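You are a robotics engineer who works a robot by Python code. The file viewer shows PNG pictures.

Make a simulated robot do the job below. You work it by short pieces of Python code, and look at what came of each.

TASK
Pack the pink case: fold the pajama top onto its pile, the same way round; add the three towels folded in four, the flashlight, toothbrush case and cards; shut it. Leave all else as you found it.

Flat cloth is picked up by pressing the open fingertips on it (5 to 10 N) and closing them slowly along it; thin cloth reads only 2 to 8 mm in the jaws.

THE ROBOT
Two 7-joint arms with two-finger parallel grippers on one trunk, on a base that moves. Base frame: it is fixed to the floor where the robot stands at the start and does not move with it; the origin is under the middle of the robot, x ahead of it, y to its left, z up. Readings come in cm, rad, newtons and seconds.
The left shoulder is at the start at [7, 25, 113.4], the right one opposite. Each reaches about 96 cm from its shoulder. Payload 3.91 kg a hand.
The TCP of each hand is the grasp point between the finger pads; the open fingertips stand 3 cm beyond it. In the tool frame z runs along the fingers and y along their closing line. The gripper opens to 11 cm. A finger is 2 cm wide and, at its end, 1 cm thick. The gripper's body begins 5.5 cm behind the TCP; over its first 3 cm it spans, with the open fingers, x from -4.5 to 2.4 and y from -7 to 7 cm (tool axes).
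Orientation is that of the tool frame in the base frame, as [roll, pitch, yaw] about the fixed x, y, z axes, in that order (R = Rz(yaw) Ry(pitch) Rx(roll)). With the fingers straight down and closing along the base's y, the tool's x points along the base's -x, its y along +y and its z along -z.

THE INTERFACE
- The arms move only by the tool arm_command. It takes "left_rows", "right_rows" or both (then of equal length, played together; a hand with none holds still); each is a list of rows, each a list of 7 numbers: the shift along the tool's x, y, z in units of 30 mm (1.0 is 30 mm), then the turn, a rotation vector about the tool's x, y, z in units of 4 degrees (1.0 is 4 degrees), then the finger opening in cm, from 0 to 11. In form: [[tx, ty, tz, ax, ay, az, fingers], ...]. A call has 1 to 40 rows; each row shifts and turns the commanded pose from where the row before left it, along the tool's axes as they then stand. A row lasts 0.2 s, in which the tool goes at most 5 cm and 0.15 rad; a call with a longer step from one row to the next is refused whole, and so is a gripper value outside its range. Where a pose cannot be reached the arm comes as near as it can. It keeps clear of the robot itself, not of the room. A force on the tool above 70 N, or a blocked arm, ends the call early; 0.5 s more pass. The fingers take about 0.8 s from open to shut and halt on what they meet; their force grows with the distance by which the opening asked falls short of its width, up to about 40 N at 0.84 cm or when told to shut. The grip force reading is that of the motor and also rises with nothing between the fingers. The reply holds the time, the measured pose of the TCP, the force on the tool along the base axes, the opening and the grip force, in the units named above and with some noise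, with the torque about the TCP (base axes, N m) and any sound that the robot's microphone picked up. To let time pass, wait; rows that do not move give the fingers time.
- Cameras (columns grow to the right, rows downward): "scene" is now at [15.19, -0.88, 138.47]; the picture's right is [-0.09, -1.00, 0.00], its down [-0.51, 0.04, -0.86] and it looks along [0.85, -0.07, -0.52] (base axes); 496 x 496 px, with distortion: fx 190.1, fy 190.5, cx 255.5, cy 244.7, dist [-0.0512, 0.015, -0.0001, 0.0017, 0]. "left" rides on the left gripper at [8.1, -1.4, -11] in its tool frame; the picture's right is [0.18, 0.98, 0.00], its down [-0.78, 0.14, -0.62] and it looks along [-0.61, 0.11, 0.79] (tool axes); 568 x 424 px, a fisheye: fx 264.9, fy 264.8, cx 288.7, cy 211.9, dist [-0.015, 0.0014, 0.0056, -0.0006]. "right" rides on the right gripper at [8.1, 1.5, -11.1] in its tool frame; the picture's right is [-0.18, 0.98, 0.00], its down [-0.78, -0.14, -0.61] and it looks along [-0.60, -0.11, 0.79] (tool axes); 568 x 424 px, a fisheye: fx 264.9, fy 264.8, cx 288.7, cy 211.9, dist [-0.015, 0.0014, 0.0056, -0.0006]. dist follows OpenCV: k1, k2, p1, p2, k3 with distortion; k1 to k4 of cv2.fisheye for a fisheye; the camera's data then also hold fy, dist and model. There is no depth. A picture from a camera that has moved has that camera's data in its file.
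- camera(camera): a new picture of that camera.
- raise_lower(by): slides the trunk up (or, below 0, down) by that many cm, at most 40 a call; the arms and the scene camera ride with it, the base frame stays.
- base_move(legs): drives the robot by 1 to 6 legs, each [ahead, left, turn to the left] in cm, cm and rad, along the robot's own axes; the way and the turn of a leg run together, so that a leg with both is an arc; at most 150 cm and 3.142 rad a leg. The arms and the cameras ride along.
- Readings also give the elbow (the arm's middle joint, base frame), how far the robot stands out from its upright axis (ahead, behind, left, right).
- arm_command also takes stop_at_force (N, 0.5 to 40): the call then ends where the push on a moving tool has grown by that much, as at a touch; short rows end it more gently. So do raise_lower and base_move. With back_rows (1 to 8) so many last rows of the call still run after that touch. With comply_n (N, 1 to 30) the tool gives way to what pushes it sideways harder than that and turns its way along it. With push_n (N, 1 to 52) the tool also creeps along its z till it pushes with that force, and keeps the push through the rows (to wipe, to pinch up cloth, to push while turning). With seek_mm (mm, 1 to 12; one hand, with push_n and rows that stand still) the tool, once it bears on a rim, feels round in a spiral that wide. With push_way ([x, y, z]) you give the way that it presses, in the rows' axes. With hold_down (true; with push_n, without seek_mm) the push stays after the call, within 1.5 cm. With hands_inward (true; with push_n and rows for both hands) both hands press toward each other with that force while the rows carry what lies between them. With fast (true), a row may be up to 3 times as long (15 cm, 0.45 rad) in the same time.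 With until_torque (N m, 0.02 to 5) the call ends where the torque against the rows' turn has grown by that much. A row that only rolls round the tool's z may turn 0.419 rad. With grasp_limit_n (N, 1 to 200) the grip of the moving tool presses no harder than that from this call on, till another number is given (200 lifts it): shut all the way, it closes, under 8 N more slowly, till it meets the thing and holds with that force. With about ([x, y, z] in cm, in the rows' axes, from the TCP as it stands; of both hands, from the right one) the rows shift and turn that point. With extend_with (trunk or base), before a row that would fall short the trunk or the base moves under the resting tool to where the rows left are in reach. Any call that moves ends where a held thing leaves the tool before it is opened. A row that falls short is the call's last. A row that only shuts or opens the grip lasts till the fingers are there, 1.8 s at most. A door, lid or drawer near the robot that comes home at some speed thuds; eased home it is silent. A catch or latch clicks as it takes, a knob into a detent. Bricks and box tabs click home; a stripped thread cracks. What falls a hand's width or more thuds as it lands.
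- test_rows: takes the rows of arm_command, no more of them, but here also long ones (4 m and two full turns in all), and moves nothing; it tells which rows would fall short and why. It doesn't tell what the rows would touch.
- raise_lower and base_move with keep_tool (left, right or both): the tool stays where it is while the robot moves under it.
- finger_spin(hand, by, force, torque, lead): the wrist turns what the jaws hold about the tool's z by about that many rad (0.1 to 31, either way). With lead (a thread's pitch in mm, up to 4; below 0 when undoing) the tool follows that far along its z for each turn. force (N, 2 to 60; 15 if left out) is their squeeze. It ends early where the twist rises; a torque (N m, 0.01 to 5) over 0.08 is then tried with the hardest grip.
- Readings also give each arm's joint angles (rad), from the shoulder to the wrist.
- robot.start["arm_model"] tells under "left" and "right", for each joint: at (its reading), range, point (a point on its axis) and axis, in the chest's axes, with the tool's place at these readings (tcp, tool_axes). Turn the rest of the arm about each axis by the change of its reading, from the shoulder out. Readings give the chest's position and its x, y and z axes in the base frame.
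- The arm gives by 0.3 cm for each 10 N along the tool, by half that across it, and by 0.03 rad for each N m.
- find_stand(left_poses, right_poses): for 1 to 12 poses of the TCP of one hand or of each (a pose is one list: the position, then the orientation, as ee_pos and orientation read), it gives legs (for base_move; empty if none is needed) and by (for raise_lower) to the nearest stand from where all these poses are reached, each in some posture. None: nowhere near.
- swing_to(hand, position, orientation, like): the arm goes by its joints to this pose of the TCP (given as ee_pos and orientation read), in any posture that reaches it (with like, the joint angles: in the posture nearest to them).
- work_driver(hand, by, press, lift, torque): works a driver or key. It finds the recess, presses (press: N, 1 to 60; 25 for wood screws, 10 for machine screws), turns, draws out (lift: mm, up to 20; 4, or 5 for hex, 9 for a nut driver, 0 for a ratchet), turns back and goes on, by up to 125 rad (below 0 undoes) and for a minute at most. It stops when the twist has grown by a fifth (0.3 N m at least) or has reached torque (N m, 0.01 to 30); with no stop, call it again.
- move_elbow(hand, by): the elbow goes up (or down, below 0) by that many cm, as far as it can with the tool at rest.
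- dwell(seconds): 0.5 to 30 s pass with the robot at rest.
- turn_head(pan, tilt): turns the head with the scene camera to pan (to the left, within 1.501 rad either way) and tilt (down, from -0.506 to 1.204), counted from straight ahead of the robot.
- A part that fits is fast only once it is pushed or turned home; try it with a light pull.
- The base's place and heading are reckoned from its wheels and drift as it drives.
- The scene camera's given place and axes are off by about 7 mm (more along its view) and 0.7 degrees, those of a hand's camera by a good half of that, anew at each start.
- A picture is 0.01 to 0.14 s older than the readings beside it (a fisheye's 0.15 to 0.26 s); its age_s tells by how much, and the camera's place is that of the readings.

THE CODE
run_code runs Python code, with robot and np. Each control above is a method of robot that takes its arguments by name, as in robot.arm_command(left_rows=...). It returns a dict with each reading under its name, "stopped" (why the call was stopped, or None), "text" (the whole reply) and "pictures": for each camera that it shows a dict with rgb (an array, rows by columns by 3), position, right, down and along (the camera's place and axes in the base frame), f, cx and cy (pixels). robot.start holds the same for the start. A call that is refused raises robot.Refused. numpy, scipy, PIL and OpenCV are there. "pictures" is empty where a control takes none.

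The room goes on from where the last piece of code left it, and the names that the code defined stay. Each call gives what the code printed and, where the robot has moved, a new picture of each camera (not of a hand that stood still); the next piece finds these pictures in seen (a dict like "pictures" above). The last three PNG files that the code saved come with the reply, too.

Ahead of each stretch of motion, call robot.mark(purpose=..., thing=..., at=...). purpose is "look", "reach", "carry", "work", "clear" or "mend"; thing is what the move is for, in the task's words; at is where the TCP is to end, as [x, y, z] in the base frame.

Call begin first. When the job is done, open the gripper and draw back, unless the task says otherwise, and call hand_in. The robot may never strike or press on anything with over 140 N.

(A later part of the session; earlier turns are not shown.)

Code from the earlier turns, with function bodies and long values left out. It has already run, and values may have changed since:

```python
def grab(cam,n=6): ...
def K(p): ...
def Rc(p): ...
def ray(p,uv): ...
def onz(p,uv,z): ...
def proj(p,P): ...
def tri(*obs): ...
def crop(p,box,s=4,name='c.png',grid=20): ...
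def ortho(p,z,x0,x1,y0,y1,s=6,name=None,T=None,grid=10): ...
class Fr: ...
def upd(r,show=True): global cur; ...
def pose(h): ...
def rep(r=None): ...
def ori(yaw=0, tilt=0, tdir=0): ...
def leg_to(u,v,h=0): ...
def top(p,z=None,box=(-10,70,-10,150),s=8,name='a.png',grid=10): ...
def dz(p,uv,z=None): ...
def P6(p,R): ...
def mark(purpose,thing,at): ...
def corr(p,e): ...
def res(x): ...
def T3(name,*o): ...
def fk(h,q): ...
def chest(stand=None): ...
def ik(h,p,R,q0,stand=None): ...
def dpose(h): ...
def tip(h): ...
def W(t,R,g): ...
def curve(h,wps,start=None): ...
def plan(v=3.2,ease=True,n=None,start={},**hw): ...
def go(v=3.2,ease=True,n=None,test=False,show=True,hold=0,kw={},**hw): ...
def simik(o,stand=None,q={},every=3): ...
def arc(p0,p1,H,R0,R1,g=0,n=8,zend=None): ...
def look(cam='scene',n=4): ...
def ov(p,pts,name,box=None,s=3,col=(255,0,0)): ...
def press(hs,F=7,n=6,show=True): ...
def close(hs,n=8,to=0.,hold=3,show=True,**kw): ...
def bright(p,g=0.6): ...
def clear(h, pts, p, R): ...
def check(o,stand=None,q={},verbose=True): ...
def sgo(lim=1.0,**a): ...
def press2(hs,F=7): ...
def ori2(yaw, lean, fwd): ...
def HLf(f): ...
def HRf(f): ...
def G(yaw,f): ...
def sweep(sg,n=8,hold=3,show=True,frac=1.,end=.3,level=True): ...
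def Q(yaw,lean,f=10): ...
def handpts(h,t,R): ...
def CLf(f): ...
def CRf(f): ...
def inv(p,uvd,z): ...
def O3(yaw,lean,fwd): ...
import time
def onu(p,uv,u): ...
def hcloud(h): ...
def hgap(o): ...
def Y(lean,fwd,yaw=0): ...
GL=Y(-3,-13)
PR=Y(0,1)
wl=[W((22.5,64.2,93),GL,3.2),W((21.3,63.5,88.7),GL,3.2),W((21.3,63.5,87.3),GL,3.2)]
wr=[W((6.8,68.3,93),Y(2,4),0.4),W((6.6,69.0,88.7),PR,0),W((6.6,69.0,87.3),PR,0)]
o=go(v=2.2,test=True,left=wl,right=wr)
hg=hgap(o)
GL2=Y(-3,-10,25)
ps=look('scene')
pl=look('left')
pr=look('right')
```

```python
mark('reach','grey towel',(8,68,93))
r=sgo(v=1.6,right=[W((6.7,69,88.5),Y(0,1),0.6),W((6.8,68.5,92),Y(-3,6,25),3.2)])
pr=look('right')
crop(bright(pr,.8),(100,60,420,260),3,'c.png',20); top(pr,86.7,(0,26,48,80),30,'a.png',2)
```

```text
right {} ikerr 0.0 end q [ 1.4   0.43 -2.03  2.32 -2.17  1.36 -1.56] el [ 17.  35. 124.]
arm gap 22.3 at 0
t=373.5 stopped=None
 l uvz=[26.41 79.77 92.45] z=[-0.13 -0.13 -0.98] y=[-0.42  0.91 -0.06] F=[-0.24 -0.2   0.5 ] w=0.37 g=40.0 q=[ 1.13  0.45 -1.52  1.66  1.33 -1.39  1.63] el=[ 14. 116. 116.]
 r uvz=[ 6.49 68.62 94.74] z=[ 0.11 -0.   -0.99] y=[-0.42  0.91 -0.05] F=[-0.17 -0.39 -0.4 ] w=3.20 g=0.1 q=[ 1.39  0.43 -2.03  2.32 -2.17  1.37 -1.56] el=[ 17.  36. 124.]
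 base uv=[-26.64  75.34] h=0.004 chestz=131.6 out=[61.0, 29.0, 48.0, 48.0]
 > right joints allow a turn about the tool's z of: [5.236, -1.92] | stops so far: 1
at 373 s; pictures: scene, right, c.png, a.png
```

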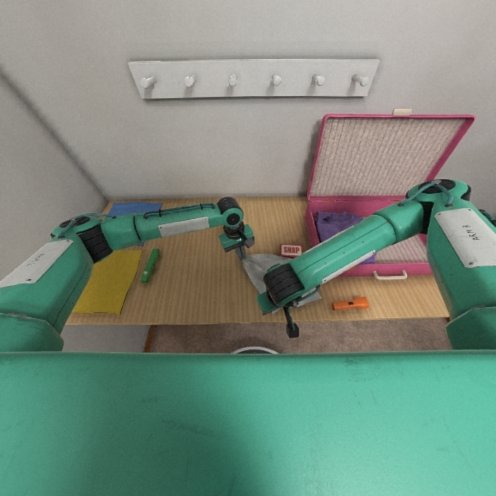

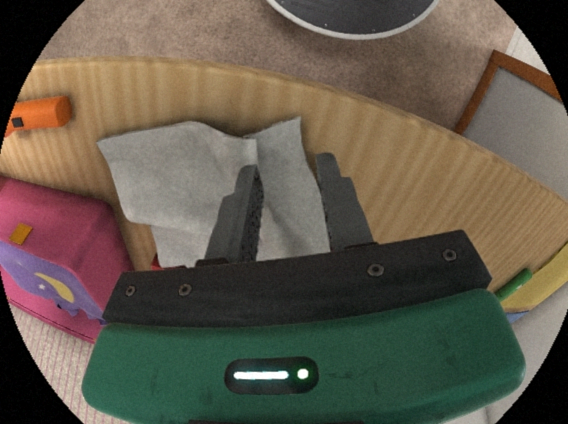

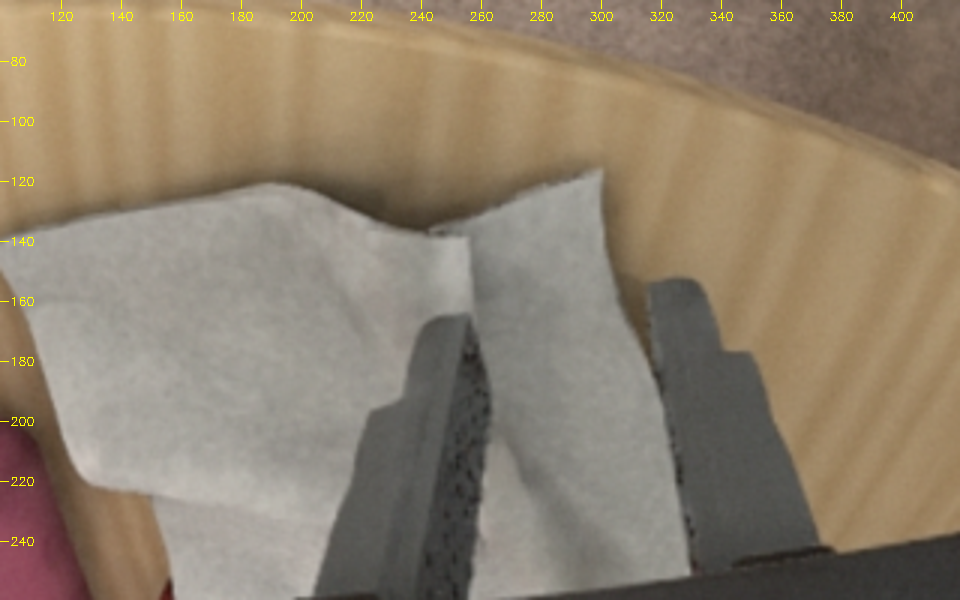

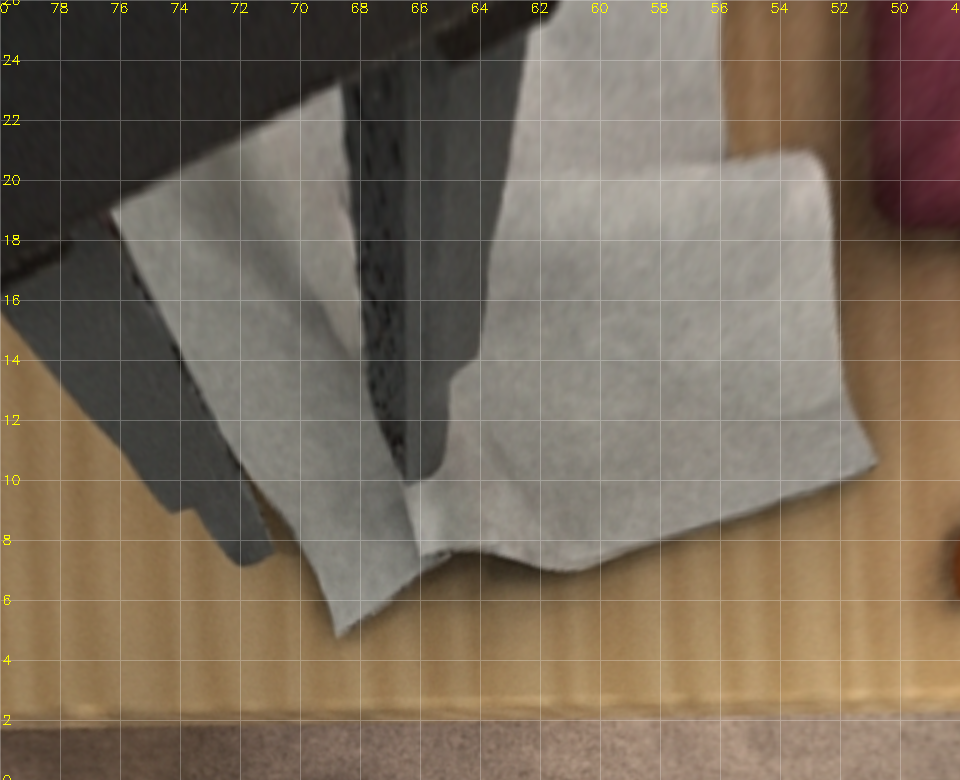

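```python
GR2=Y(-3,6,25)
r=sgo(v=1.5,show=False,right=[W((6.55,68.3,88.6),GR2,2.9),W((6.55,68.3,87.2),GR2,2.9)])
pr=look('right'); crop(bright(pr,.8),(200,80,400,240),5,'b.png',20)
mark('work','grey towel',(7,67.5,90))
press2(['right'],6)
sweep({'right':-1},n=8,hold=3)
pr=look('right'); crop(bright(pr,.8),(160,80,400,240),4,'c.png',20)
```

```text
right {} ikerr 0.0 end q [ 1.31  0.42 -2.09  2.25 -2.28  1.32 -1.57] el [ 16.  36. 121.]
arm gap 22.7 at 0
pressed [('right', array([ 6.55, 68.19, 86.35]), 7.6)]
t=379.5 stopped=None
 l uvz=[26.4  79.79 92.45] z=[-0.13 -0.13 -0.98] y=[-0.42  0.91 -0.06] F=[-0.68 -0.47  0.4 ] w=0.37 g=39.5 q=[ 1.13  0.45 -1.52  1.66  1.33 -1.39  1.63] el=[ 14. 116. 116.]
 r uvz=[ 6.68 67.16 89.33] z=[ 0.12 -0.   -0.99] y=[-0.42  0.91 -0.05] F=[-0.82  1.29  4.4 ] w=0.30 g=29.5 q=[ 1.31  0.46 -2.11  2.25 -2.31  1.3  -1.58] el=[ 16.  34. 121.]
 base uv=[-26.64  75.34] h=0.004 chestz=131.6 out=[61.0, 29.0, 48.0, 49.0]
 > right joints allow a turn about the tool's z of: [5.411, -1.745] | stops so far: 1
at 380 s; pictures: scene, right, b.png, c.png
```

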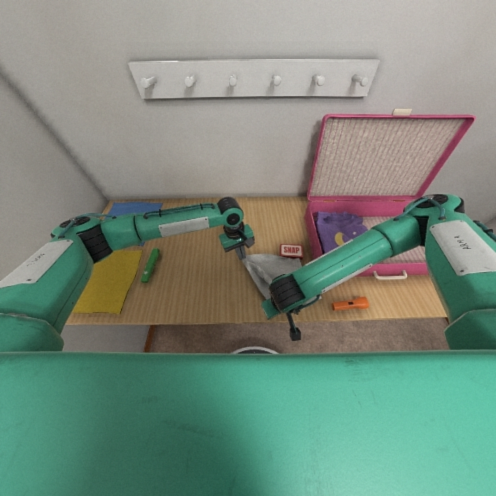

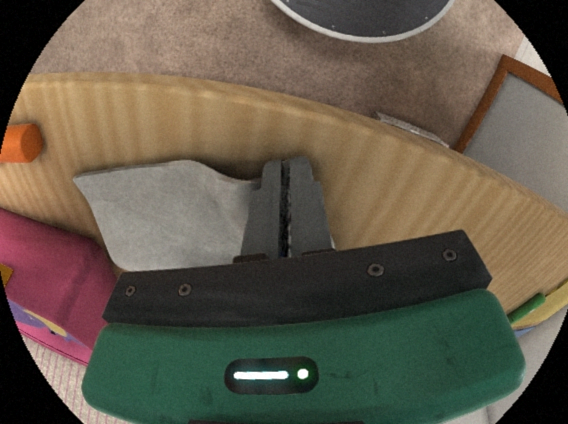

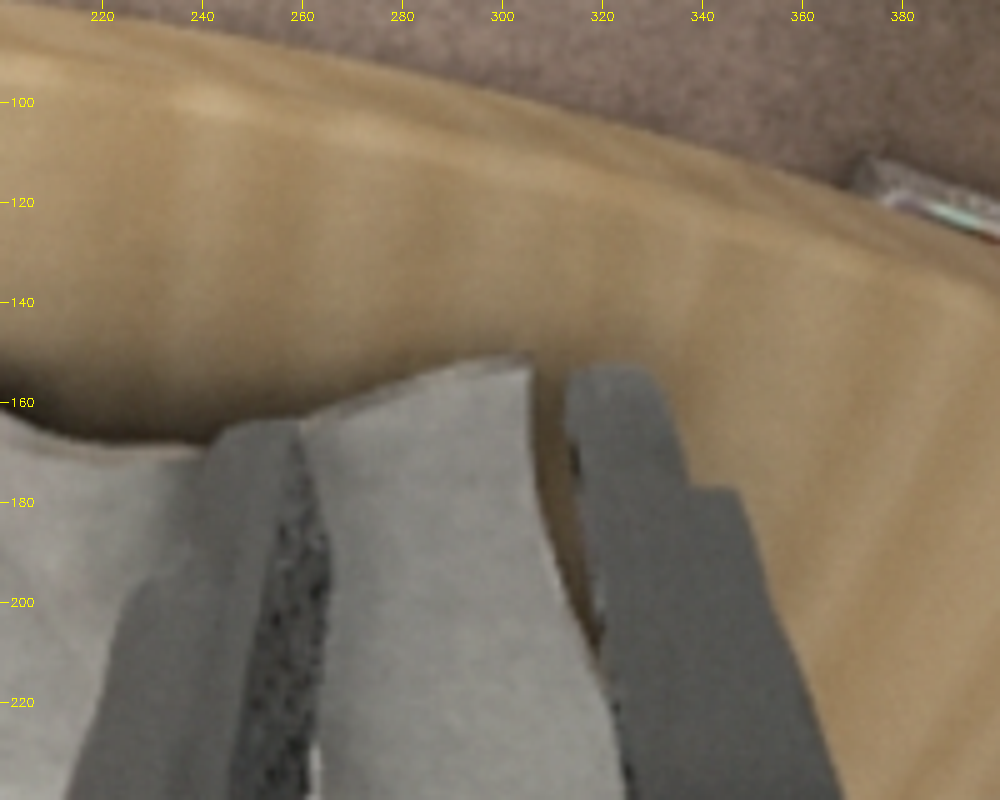

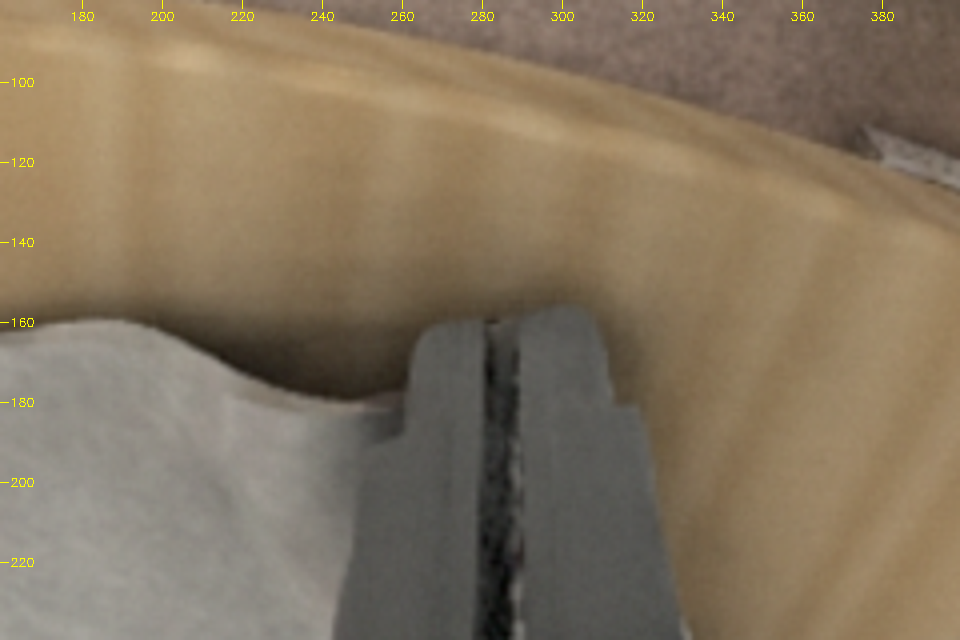

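```python
def two(M,phi,sep,RL,RR,g=0):
    e=np.array([np.cos(np.radians(phi)),np.sin(np.radians(phi)),0]); M=np.array(M,float)
    return W(M+e*sep/2,RL,g),W(M-e*sep/2,RR,g)
def path2(L):
    return dict(left=[x[0] for x in L],right=[x[1] for x in L])
GL3=Y(-3,-11,30); GR3=Y(0,6,30)
L=[two((17,76,92),32,22.8,GL2,GR2),two((20,83,99),30,23.1,GL3,GR3),two((27,85,108),30,23.3,GL3,GR3),two((32.3,83.4,114),30,23.3,GL3,GR3)]
o=go(v=2.6,test=True,**path2(L)); m,g,out=check(o)
mark('carry','grey towel',(32,83,117))
r=sgo(v=2.6,**path2(L))
ps=look('scene'); pl=look('left'); pr=look('right')
crop(bright(ps,.8),(170,170,310,310),7,'a.png')
```

```text
17 rows; every row is in reach
left {} ikerr 0.0 end q [ 1.5   0.45 -1.34  1.23  1.64 -1.74  1.32] el [ 18. 116. 130.]
right {'desk': (7.8, 0)} ikerr 0.0 end q [ 1.69  0.33 -1.59  1.92 -1.54  1.5  -2.07] el [ 19.  39. 136.]
arm gap 23.5 at 2
left {} ikerr 0.0 end q [ 1.5   0.45 -1.34  1.23  1.64 -1.74  1.32] el [ 18. 116. 130.]
right {'desk': (7.8, 0)} ikerr 0.0 end q [ 1.69  0.33 -1.59  1.92 -1.54  1.5  -2.07] el [ 19.  39. 136.]
arm gap 23.5 at 2
t=383.9 stopped=None
 l uvz=[ 42.8   89.57 116.97] z=[-0.14 -0.14 -0.98] y=[-0.5   0.86 -0.05] F=[-1.41 -1.07  0.3 ] w=0.37 g=40.2 q=[ 1.5   0.46 -1.33  1.25  1.64 -1.74  1.33] el=[ 17. 116. 130.]
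 r uvz=[ 21.99  77.34 116.71] z=[ 0.09  0.05 -0.99] y=[-0.5   0.87 -0.  ] F=[ 1.39  0.85 -0.5 ] w=0.28 g=28.8 q=[ 1.7   0.33 -1.59  1.94 -1.55  1.5  -2.05] el=[ 19.  39. 136.]
 base uv=[-26.64  75.34] h=0.004 chestz=131.6 out=[78.0, 29.0, 49.0, 42.0]
 > left joints allow a turn about the tool's z of: [4.189, -1.571] | right joints allow a turn about the tool's z of: [5.061, -0.873] | stops so far: 1
at 387 s; pictures: scene, right, left, a.png
```

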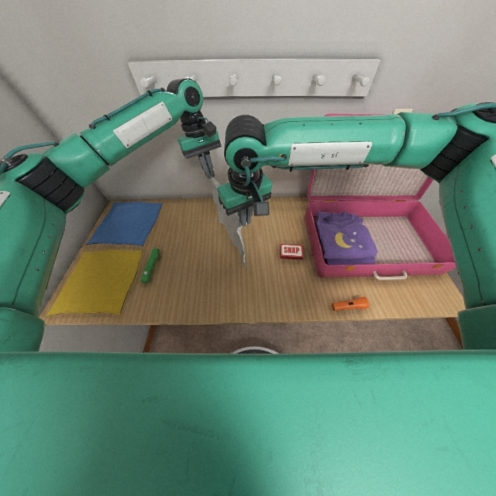

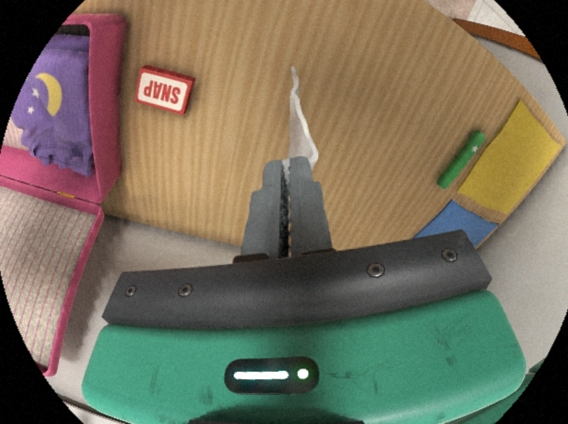

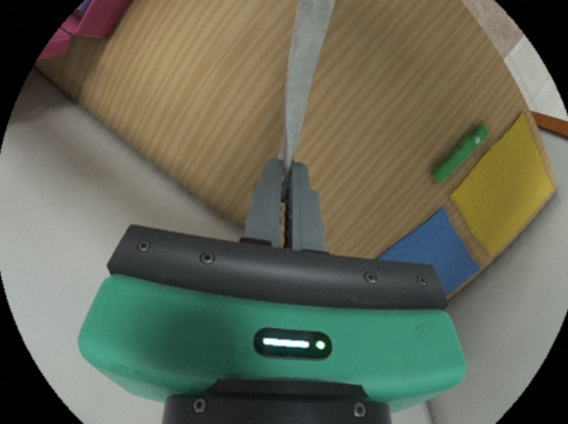

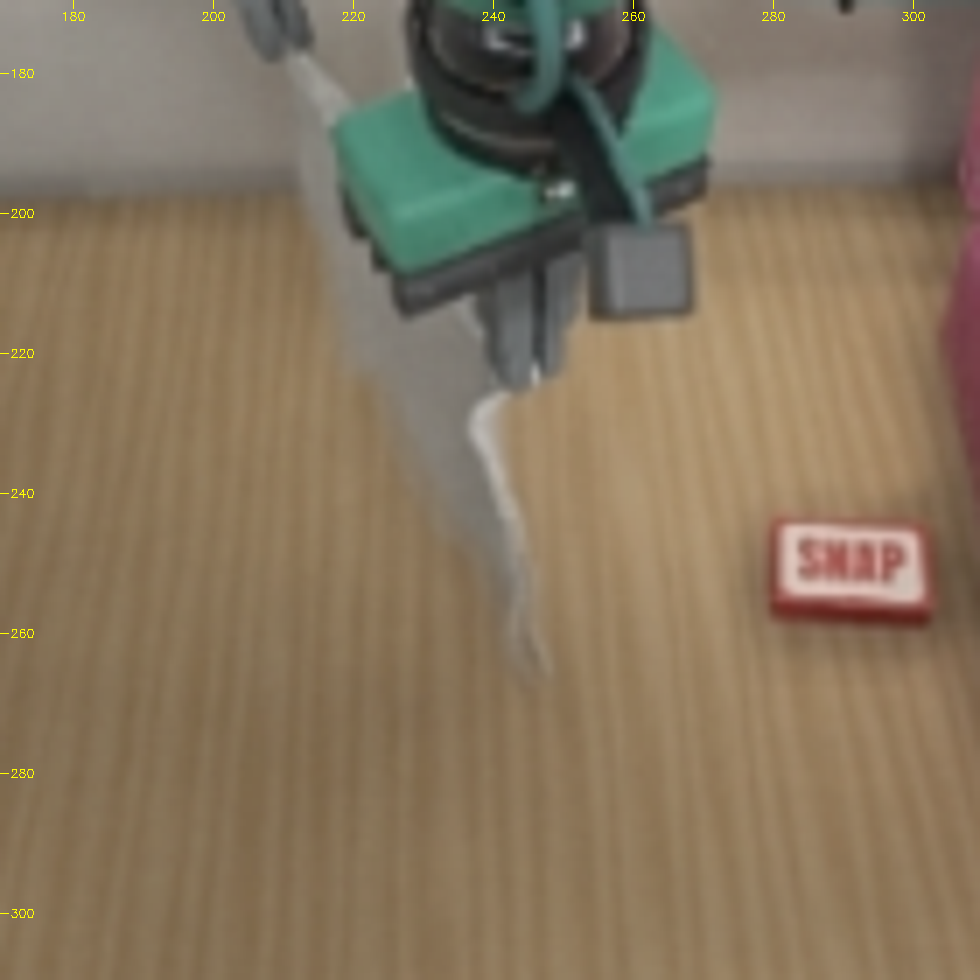

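```python
time.sleep(1.5)
ps=look('scene',3); pr=look('right',3)
crop(bright(ps,.8),(200,200,280,290),10,'a.png',10); crop(pr,(240,40,350,180),7,'b.png',10)
print(tip('left'),tip('right'))
```

```text
[ 42.39  89.15 114.03] [ 22.28  77.48 113.73]
at 389 s; pictures: a.png, b.png
```

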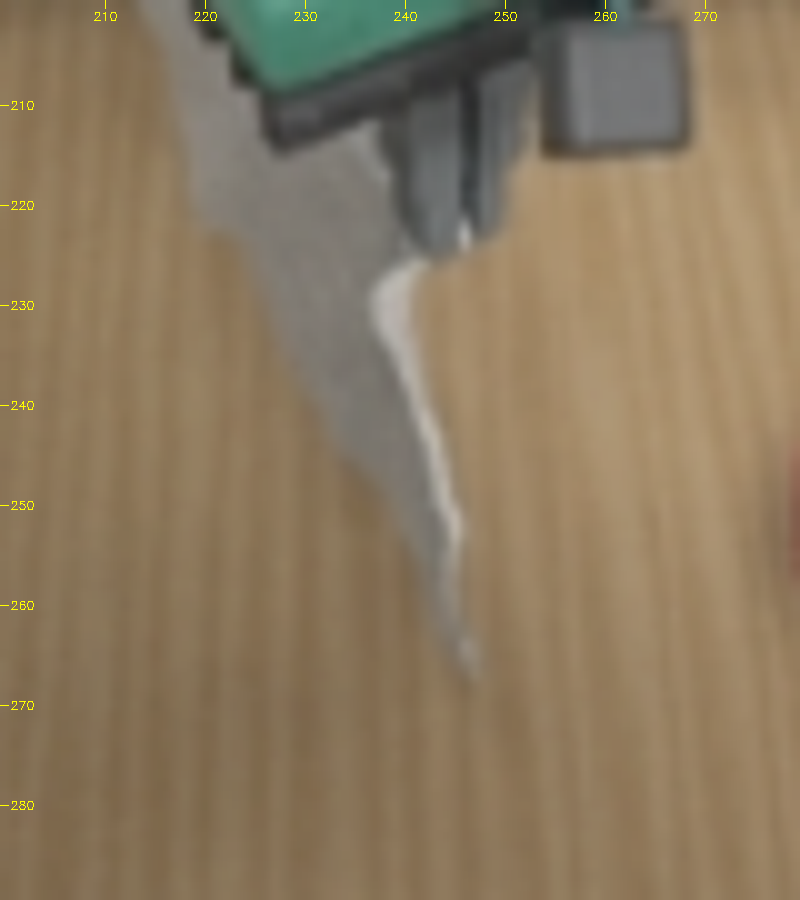

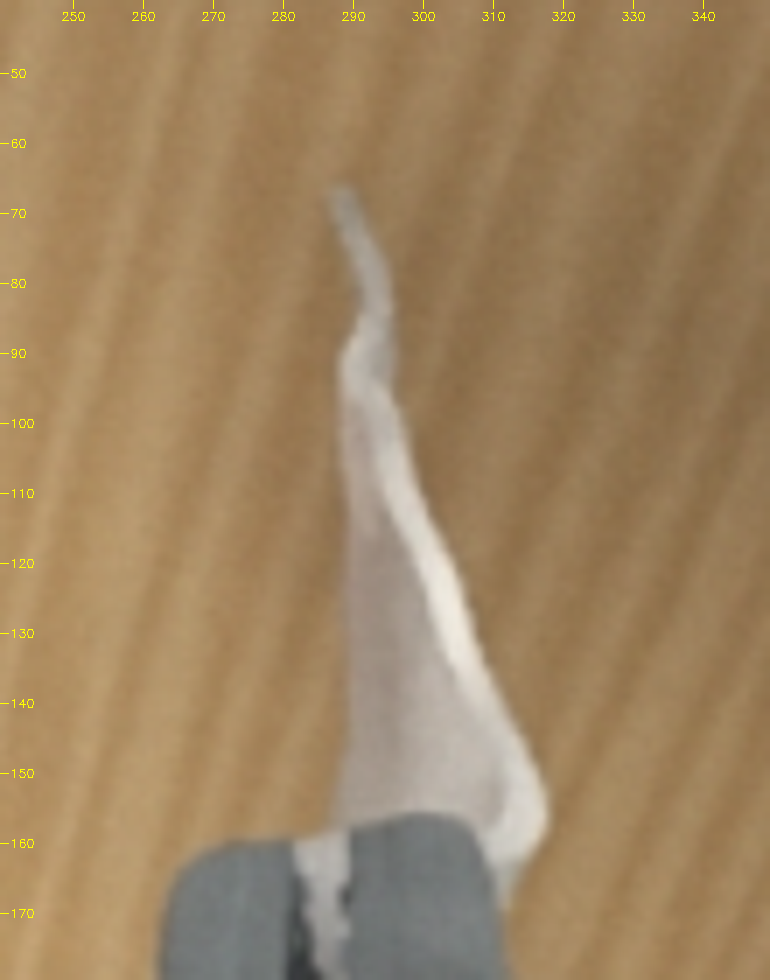

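```python
T3('near bottom',(ps,(246.5,267.5)),(pr,(288,66)))
print(dz(ps,(219.5,223),90.5),dz(ps,(246.5,267.5),90.5))
e30=np.array([np.cos(np.radians(30)),.5,0]); n30=np.array([-.5,np.cos(np.radians(30)),0])
B=np.array([32.3,83.4,0])
def M(s,z): return B+n30*s+[0,0,z]
L=[two(M(s,z),30,23.1,GL3,GR3) for s,z in [(1,111),(3,108.3),(7,104.3),(12,99.5),(17,95)]]
o=go(v=2.2,test=True,**path2(L)); m,g,out=check(o)
```

```text
near bottom [20.5  77.36 90.86] [0.2, 0.2]
[42.44 89.56 90.5 ] [20.73 77.58 90.5 ]
14 rows; every row is in reach
left {} ikerr 0.0 end q [ 1.2   0.84 -1.4   1.53  1.52 -1.47  1.19] el [  7. 129. 122.]
right {} ikerr 0.0 end q [ 1.41 -0.09 -1.82  1.73 -1.87  1.34 -1.79] el [ 20.  56. 125.]
arm gap 24.0 at 3
at 389 s; pictures: scene
```

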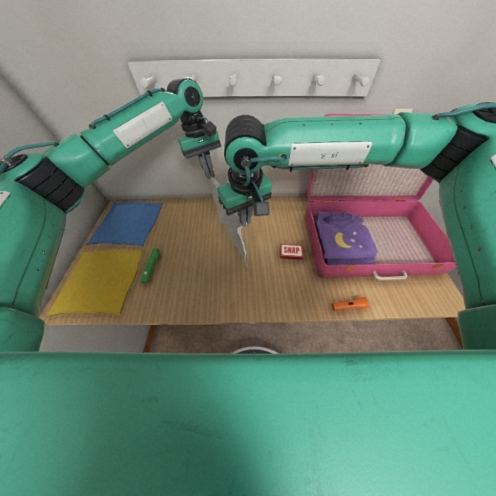

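```python
mark('work','grey towel',M(6,97))
L=[two(M(s,z),30,23.1,GL3,GR3) for s,z in [(1,111),(3,108),(7,104),(11.5,99.5),(14.5,96.3),(13,95.6),(9.5,95.8),(6,94)]]
r=sgo(v=1.7,**path2(L))
ps=look('scene'); pl=look('left'); pr=look('right')
top(ps,86.7,(5,55,62,112),20,'a.png',5); top(pl,86.7,(5,55,62,112),20,'b.png',5); top(pr,86.7,(5,55,62,112),20,'c.png',5)
```

```text
left {} ikerr 0.0 end q [ 1.23  0.57 -1.42  1.31  1.5  -1.47  1.23] el [ 14. 121. 120.]
right {} ikerr 0.0 end q [ 1.43  0.16 -1.85  1.82 -1.89  1.28 -1.93] el [ 20.  46. 126.]
arm gap 24.0 at 4
t=393.9 stopped=None
 l uvz=[39.64 94.85 96.87] z=[-0.14 -0.13 -0.98] y=[-0.5   0.87 -0.05] F=[-1.16 -0.87  0.5 ] w=0.37 g=40.2 q=[ 1.22  0.58 -1.41  1.33  1.49 -1.48  1.24] el=[ 13. 121. 120.]
 r uvz=[18.99 82.65 96.94] z=[ 0.09  0.05 -1.  ] y=[-0.5   0.86 -0.  ] F=[ 0.86  0.54 -0.2 ] w=0.28 g=28.4 q=[ 1.44  0.16 -1.86  1.83 -1.88  1.28 -1.93] el=[ 20.  46. 126.]
 base uv=[-26.64  75.34] h=0.004 chestz=131.7 out=[74.0, 29.0, 53.0, 36.0]
 > left joints allow a turn about the tool's z of: [4.189, -1.745] | right joints allow a turn about the tool's z of: [5.411, -1.047] | stops so far: 1
at 394 s; pictures: scene, right, left, a.png, b.png, c.png
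```

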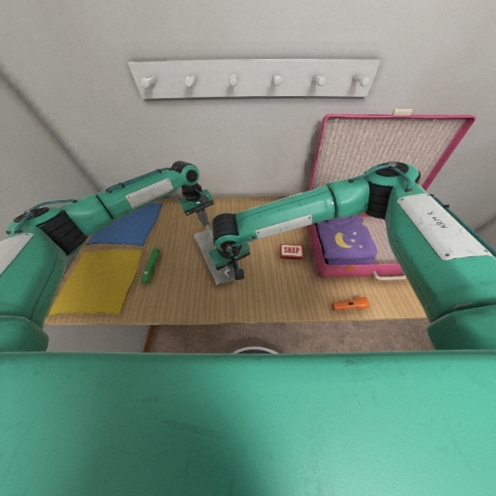

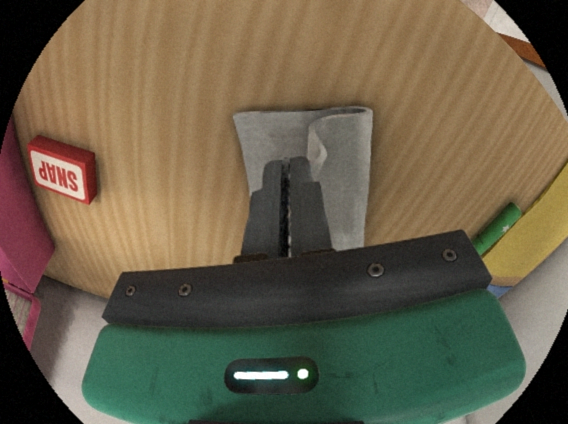

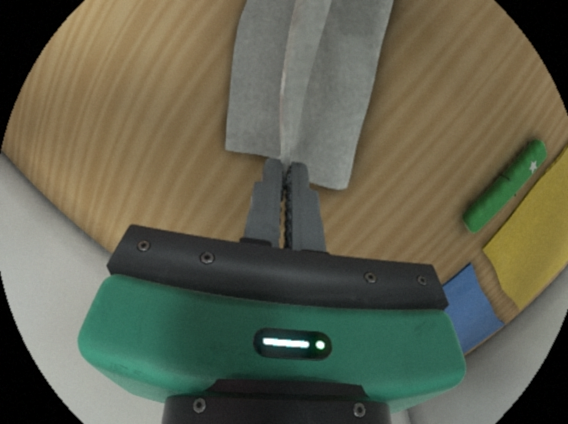

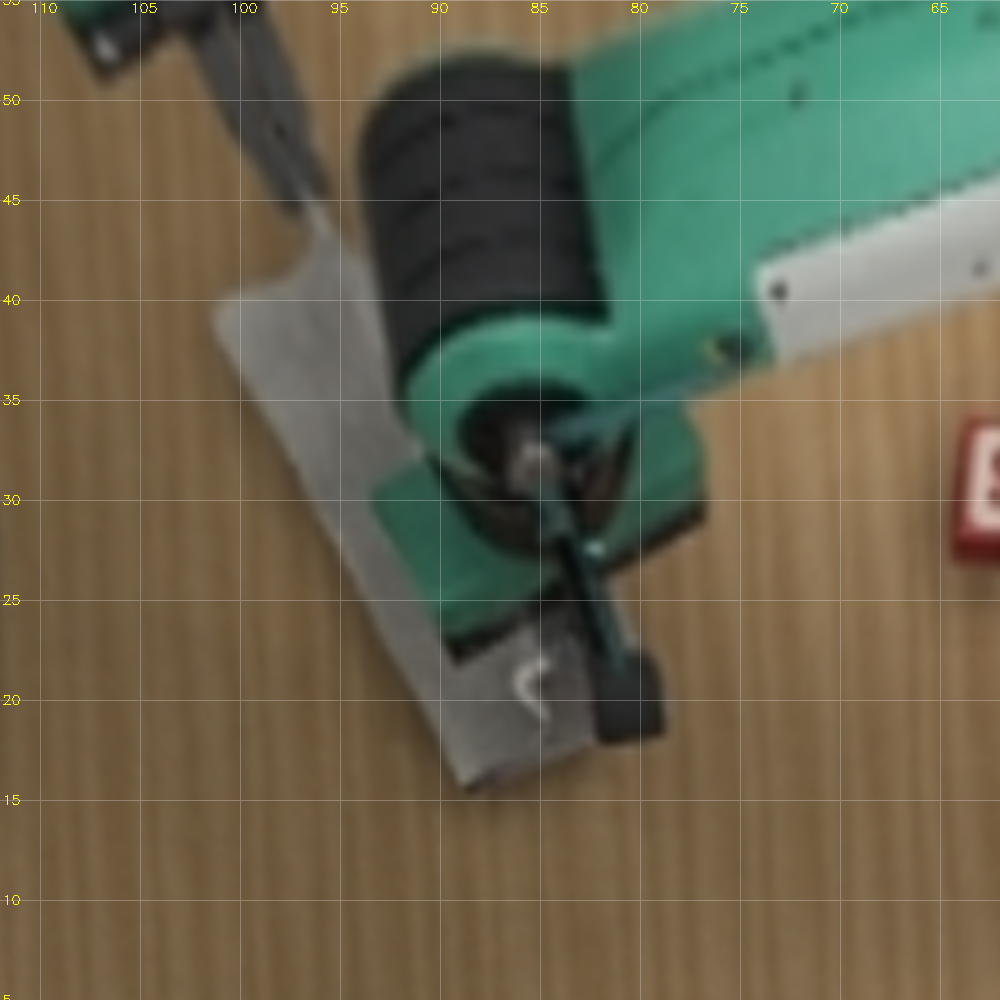

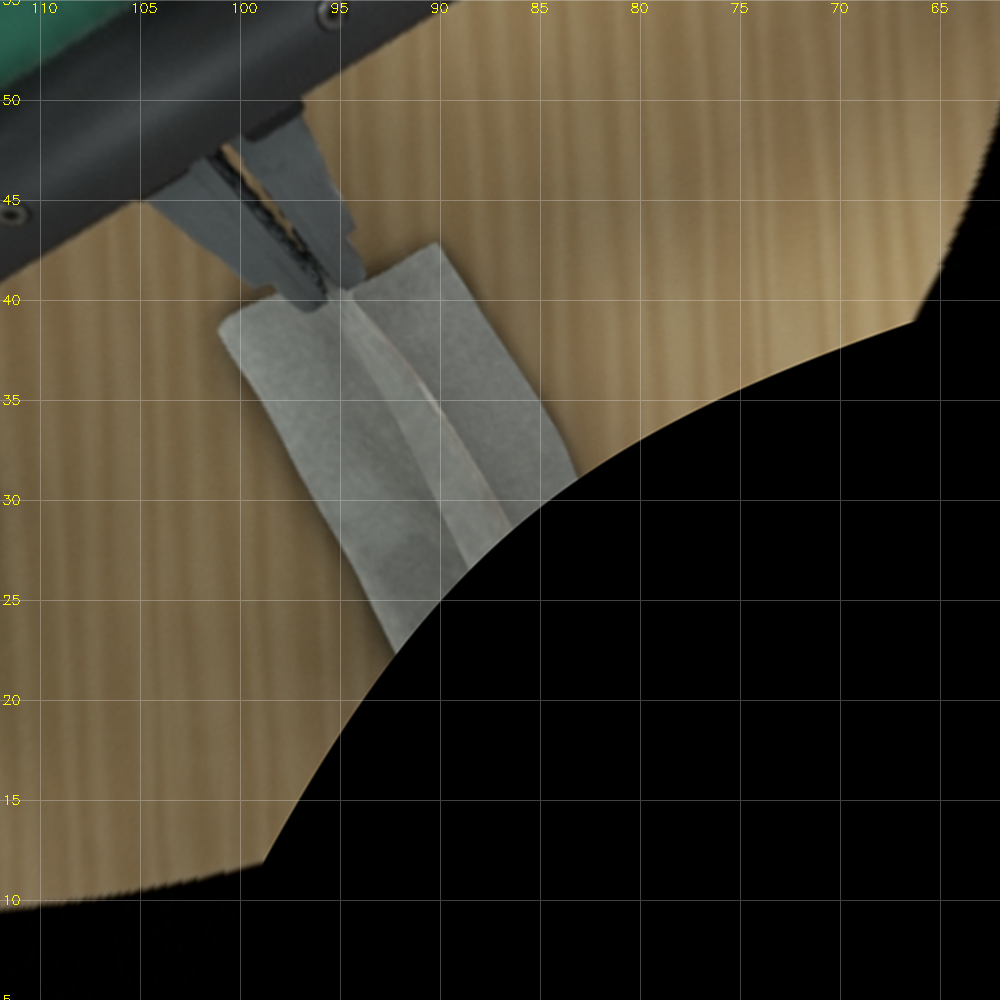

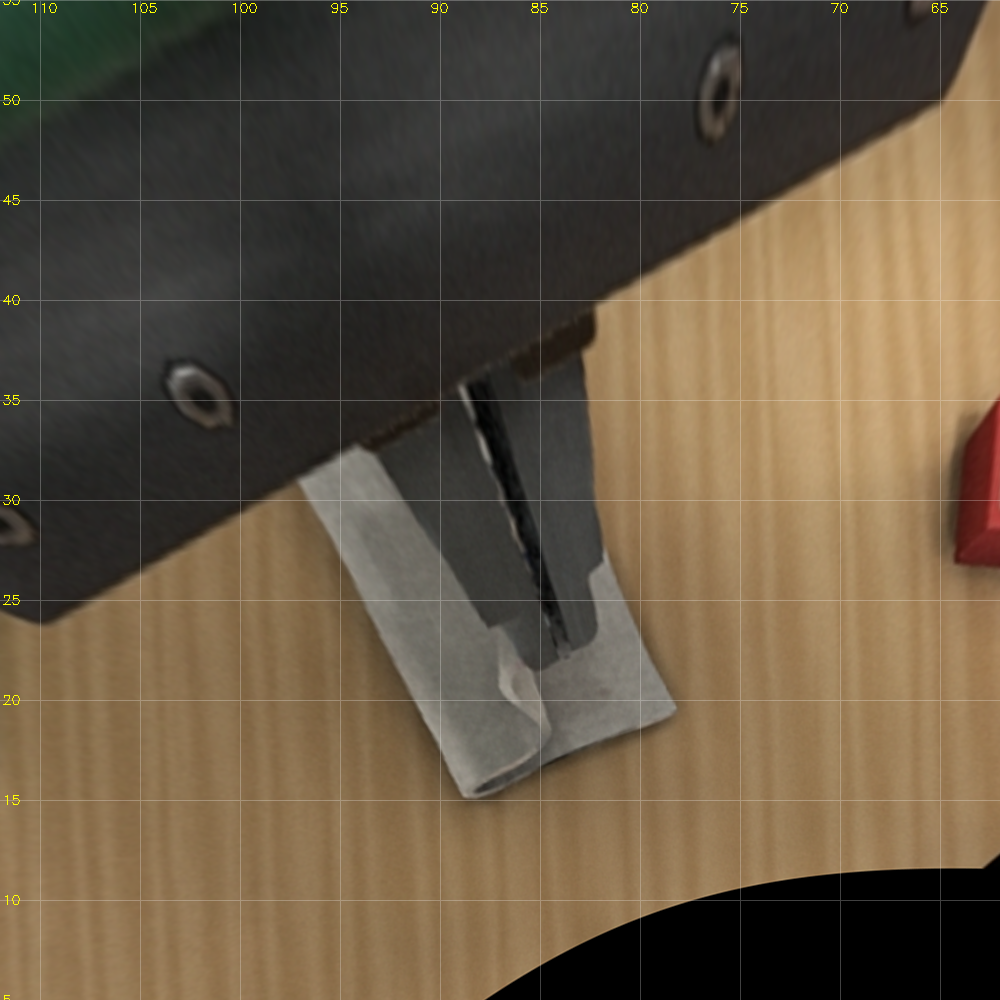

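```python
def setline(c,phi):
    global B,eL,nL,PHI
    PHI=phi; eL=np.array([np.cos(np.radians(phi)),np.sin(np.radians(phi)),0]); nL=np.array([-eL[1],eL[0],0]); B=np.array([c[0],c[1],0.])
def M(s,z,a=0): return B+nL*s+eL*a+[0,0,z]
def se(p): d=np.array(p)-B; return np.round([d@nL,d@eL,p[2]],2)
setline((31.25,84.2),27.5)
GL3=Y(-3,-11,27.5); GR3=Y(0,6,27.5)
mark('work','grey towel',M(6,96))
L=[two(M(s,z,-.3),PHI,23.0,GL3,GR3) for s,z in [(8.5,97),(12.5,97),(15.1,95),(13.3,94.4),(10,94.5),(6.3,92.8)]]
r=sgo(v=1.5,**path2(L))
pl=look('left'); pr=look('right')
top(pl,86.7,(5,55,62,112),20,'b.png',5); top(pr,86.7,(5,55,62,112),20,'c.png',5)
```

```text
left {} ikerr 0.0 end q [ 1.2   0.59 -1.42  1.33  1.48 -1.47  1.19] el [ 13. 121. 119.]
right {} ikerr 0.0 end q [ 1.42  0.11 -1.87  1.81 -1.91  1.27 -1.84] el [ 20.  48. 125.]
arm gap 23.9 at 6
t=397.8 stopped=None
 l uvz=[38.71 95.41 95.83] z=[-0.15 -0.13 -0.98] y=[-0.46  0.88 -0.05] F=[-0.73 -0.6   0.3 ] w=0.37 g=40.4 q=[ 1.21  0.6  -1.42  1.35  1.49 -1.47  1.2 ] el=[ 13. 121. 120.]
 r uvz=[17.67 84.23 95.82] z=[ 0.09  0.05 -0.99] y=[-0.46  0.89  0.  ] F=[ 0.29 -0.21 -0.3 ] w=0.28 g=28.4 q=[ 1.42  0.11 -1.87  1.82 -1.91  1.27 -1.84] el=[ 20.  48. 125.]
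 base uv=[-26.64  75.34] h=0.004 chestz=131.7 out=[74.0, 29.0, 54.0, 34.0]
 > left joints allow a turn about the tool's z of: [4.189, -1.745] | right joints allow a turn about the tool's z of: [5.411, -1.222] | stops so far: 1
at 398 s; pictures: scene, right, left, b.png, c.png
```

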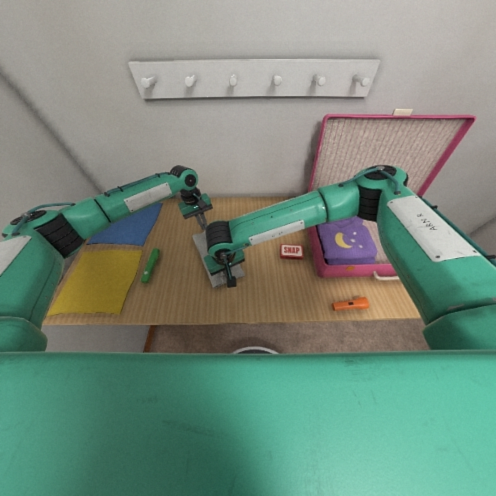

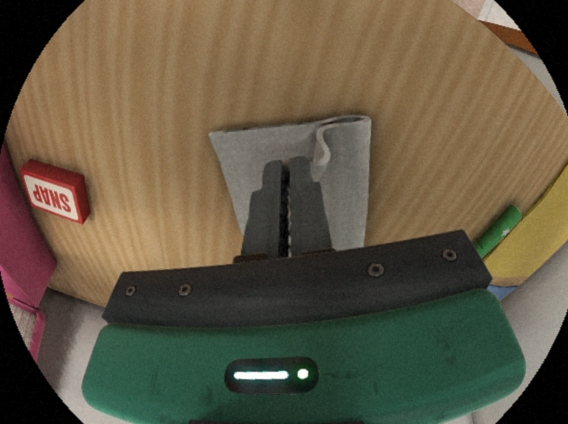

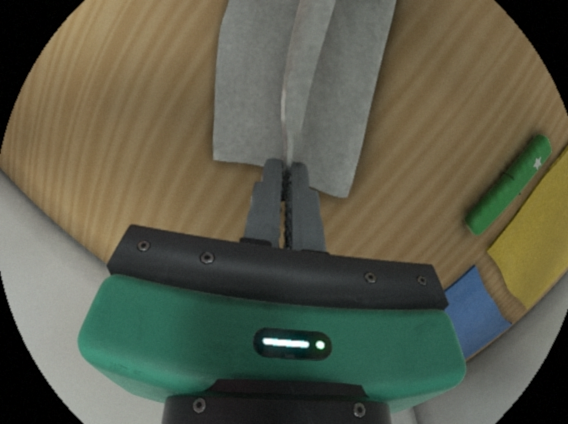

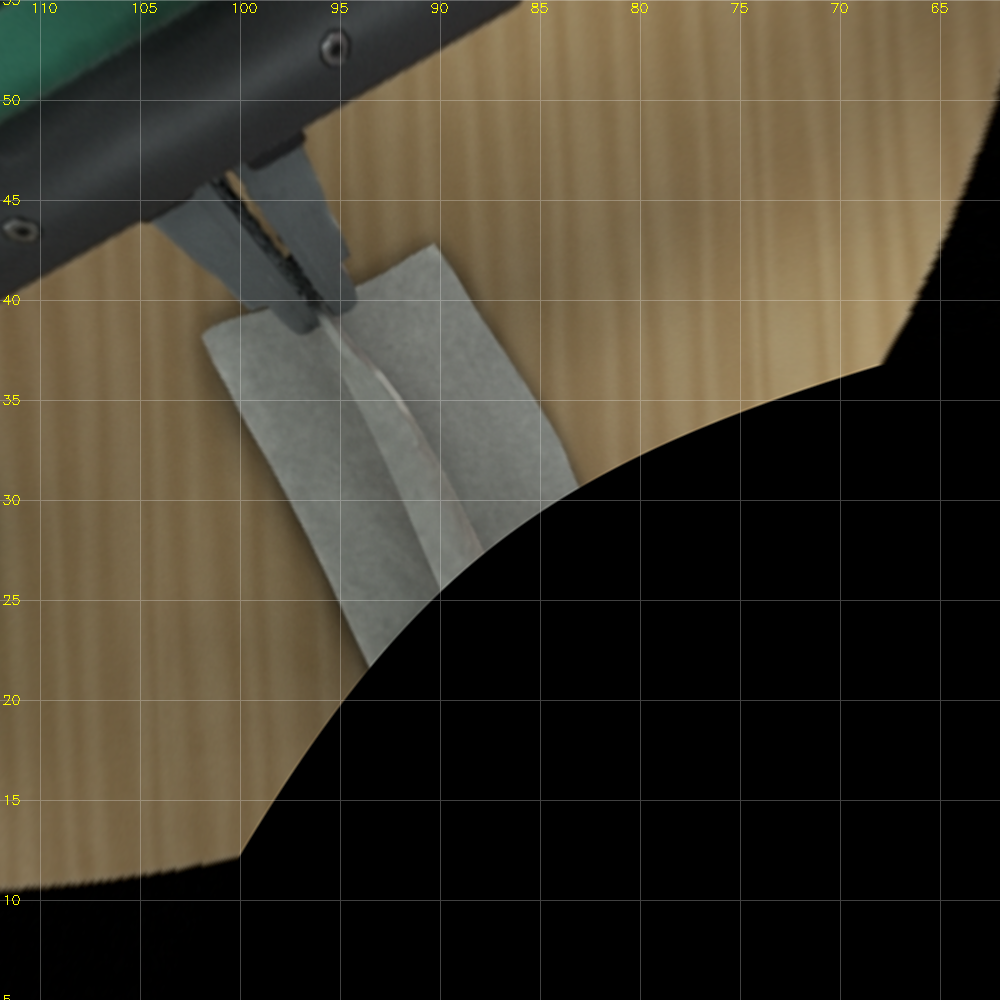

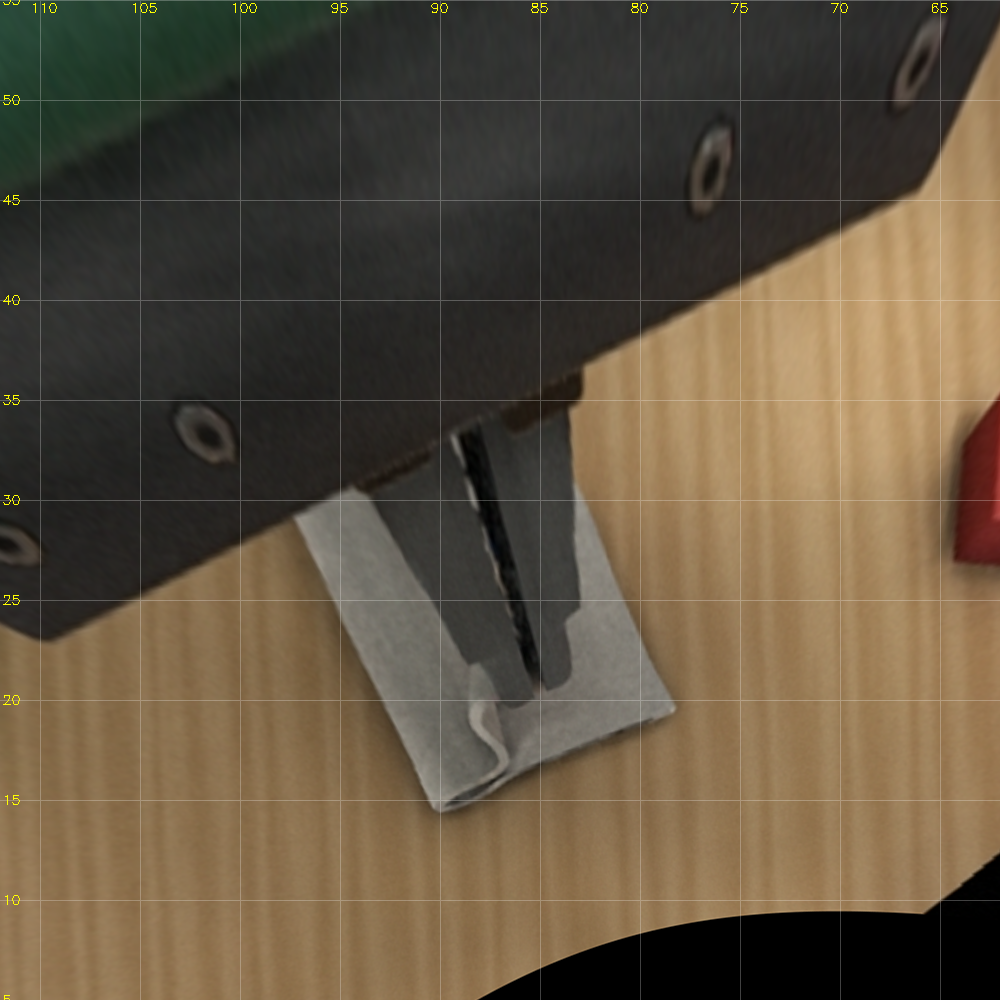

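```python
FL=Y(16,-11,27.5); FR=Y(20,6,27.5)
L=[two(M(4,90.5,-.3),PHI,23,Y(7,-11,27.5),Y(10,6,27.5)),two(M(2.4,88.1,-.3),PHI,23,FL,FR)]
r=sgo(v=1.4,**path2(L))
mark('clear','grey towel',M(-2,96))
close(['left','right'],n=4,to=2.2,hold=1,show=False)
L=[two(M(1.2,89.6,-.3),PHI,23,FL,FR,2.4),two(M(0,93.5,-.3),PHI,23.5,Y(10,-11,27.5),Y(14,6,27.5),2.6)]
r=sgo(v=1.5,**path2(L))
pl=look('left'); pr=look('right')
top(pl,86.9,(5,55,62,112),20,'b.png',5); top(pr,86.9,(5,55,62,112),20,'c.png',5)
```

```text
left {'desk': (6.9, 10)} ikerr 0.0 end q [ 1.23  0.27 -1.56  0.93  1.42 -1.64  1.19] el [ 18. 109. 119.]
right {'desk': (6.9, 10)} ikerr 0.0 end q [ 1.27  0.37 -1.83  1.78 -1.83  0.93 -2.15] el [ 17.  38. 120.]
arm gap 23.8 at 0
t=400.2 stopped=None
 l uvz=[40.98 90.94 90.93] z=[-0.29  0.15 -0.94] y=[-0.44  0.86  0.27] F=[-0.77 -0.51  0.4 ] w=0.37 g=39.4 q=[ 1.23  0.28 -1.54  0.96  1.41 -1.65  1.2 ] el=[ 17. 110. 119.]
 r uvz=[19.85 79.78 90.9 ] z=[-0.06  0.35 -0.94] y=[-0.43  0.84  0.34] F=[ 0.5   0.09 -0.2 ] w=0.28 g=28.0 q=[ 1.27  0.37 -1.84  1.8  -1.86  0.93 -2.12] el=[ 17.  38. 120.]
 base uv=[-26.64  75.34] h=0.004 chestz=131.7 out=[79.0, 29.0, 42.0, 45.0]
 > left joints allow a turn about the tool's z of: [4.189, -1.745] | right joints allow a turn about the tool's z of: [5.934, -0.873] | stops so far: 1
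left {'desk': (7.0, 0)} ikerr 0.0 end q [ 1.28  0.31 -1.48  1.02  1.45 -1.65  1.21] el [ 18. 111. 121.]
right {'desk': (6.9, 0)} ikerr 0.0 end q [ 1.39  0.39 -1.82  1.87 -1.81  1.06 -2.08] el [ 18.  37. 124.]
arm gap 23.9 at 2
t=404.7 stopped=None
 l uvz=[42.11 89.24 96.38] z=[-0.24  0.07 -0.97] y=[-0.46  0.87  0.18] F=[-0.06 -0.13  0.2 ] w=2.51 g=0.1 q=[ 1.29  0.32 -1.5   1.05  1.46 -1.65  1.24] el=[ 18. 111. 121.]
 r uvz=[20.54 77.87 96.45] z=[-0.01  0.26 -0.96] y=[-0.45  0.86  0.24] F=[-0.27 -0.42 -0.3 ] w=2.48 g=0.0 q=[ 1.39  0.39 -1.81  1.89 -1.82  1.07 -2.06] el=[ 18.  37. 124.]
 base uv=[-26.64  75.34] h=0.004 chestz=131.6 out=[79.0, 29.0, 43.0, 46.0]
 > left joints allow a turn about the tool's z of: [4.189, -1.745] | right joints allow a turn about the tool's z of: [5.76, -0.873] | stops so far: 1
at 405 s; pictures: scene, right, left, b.png, c.png
```

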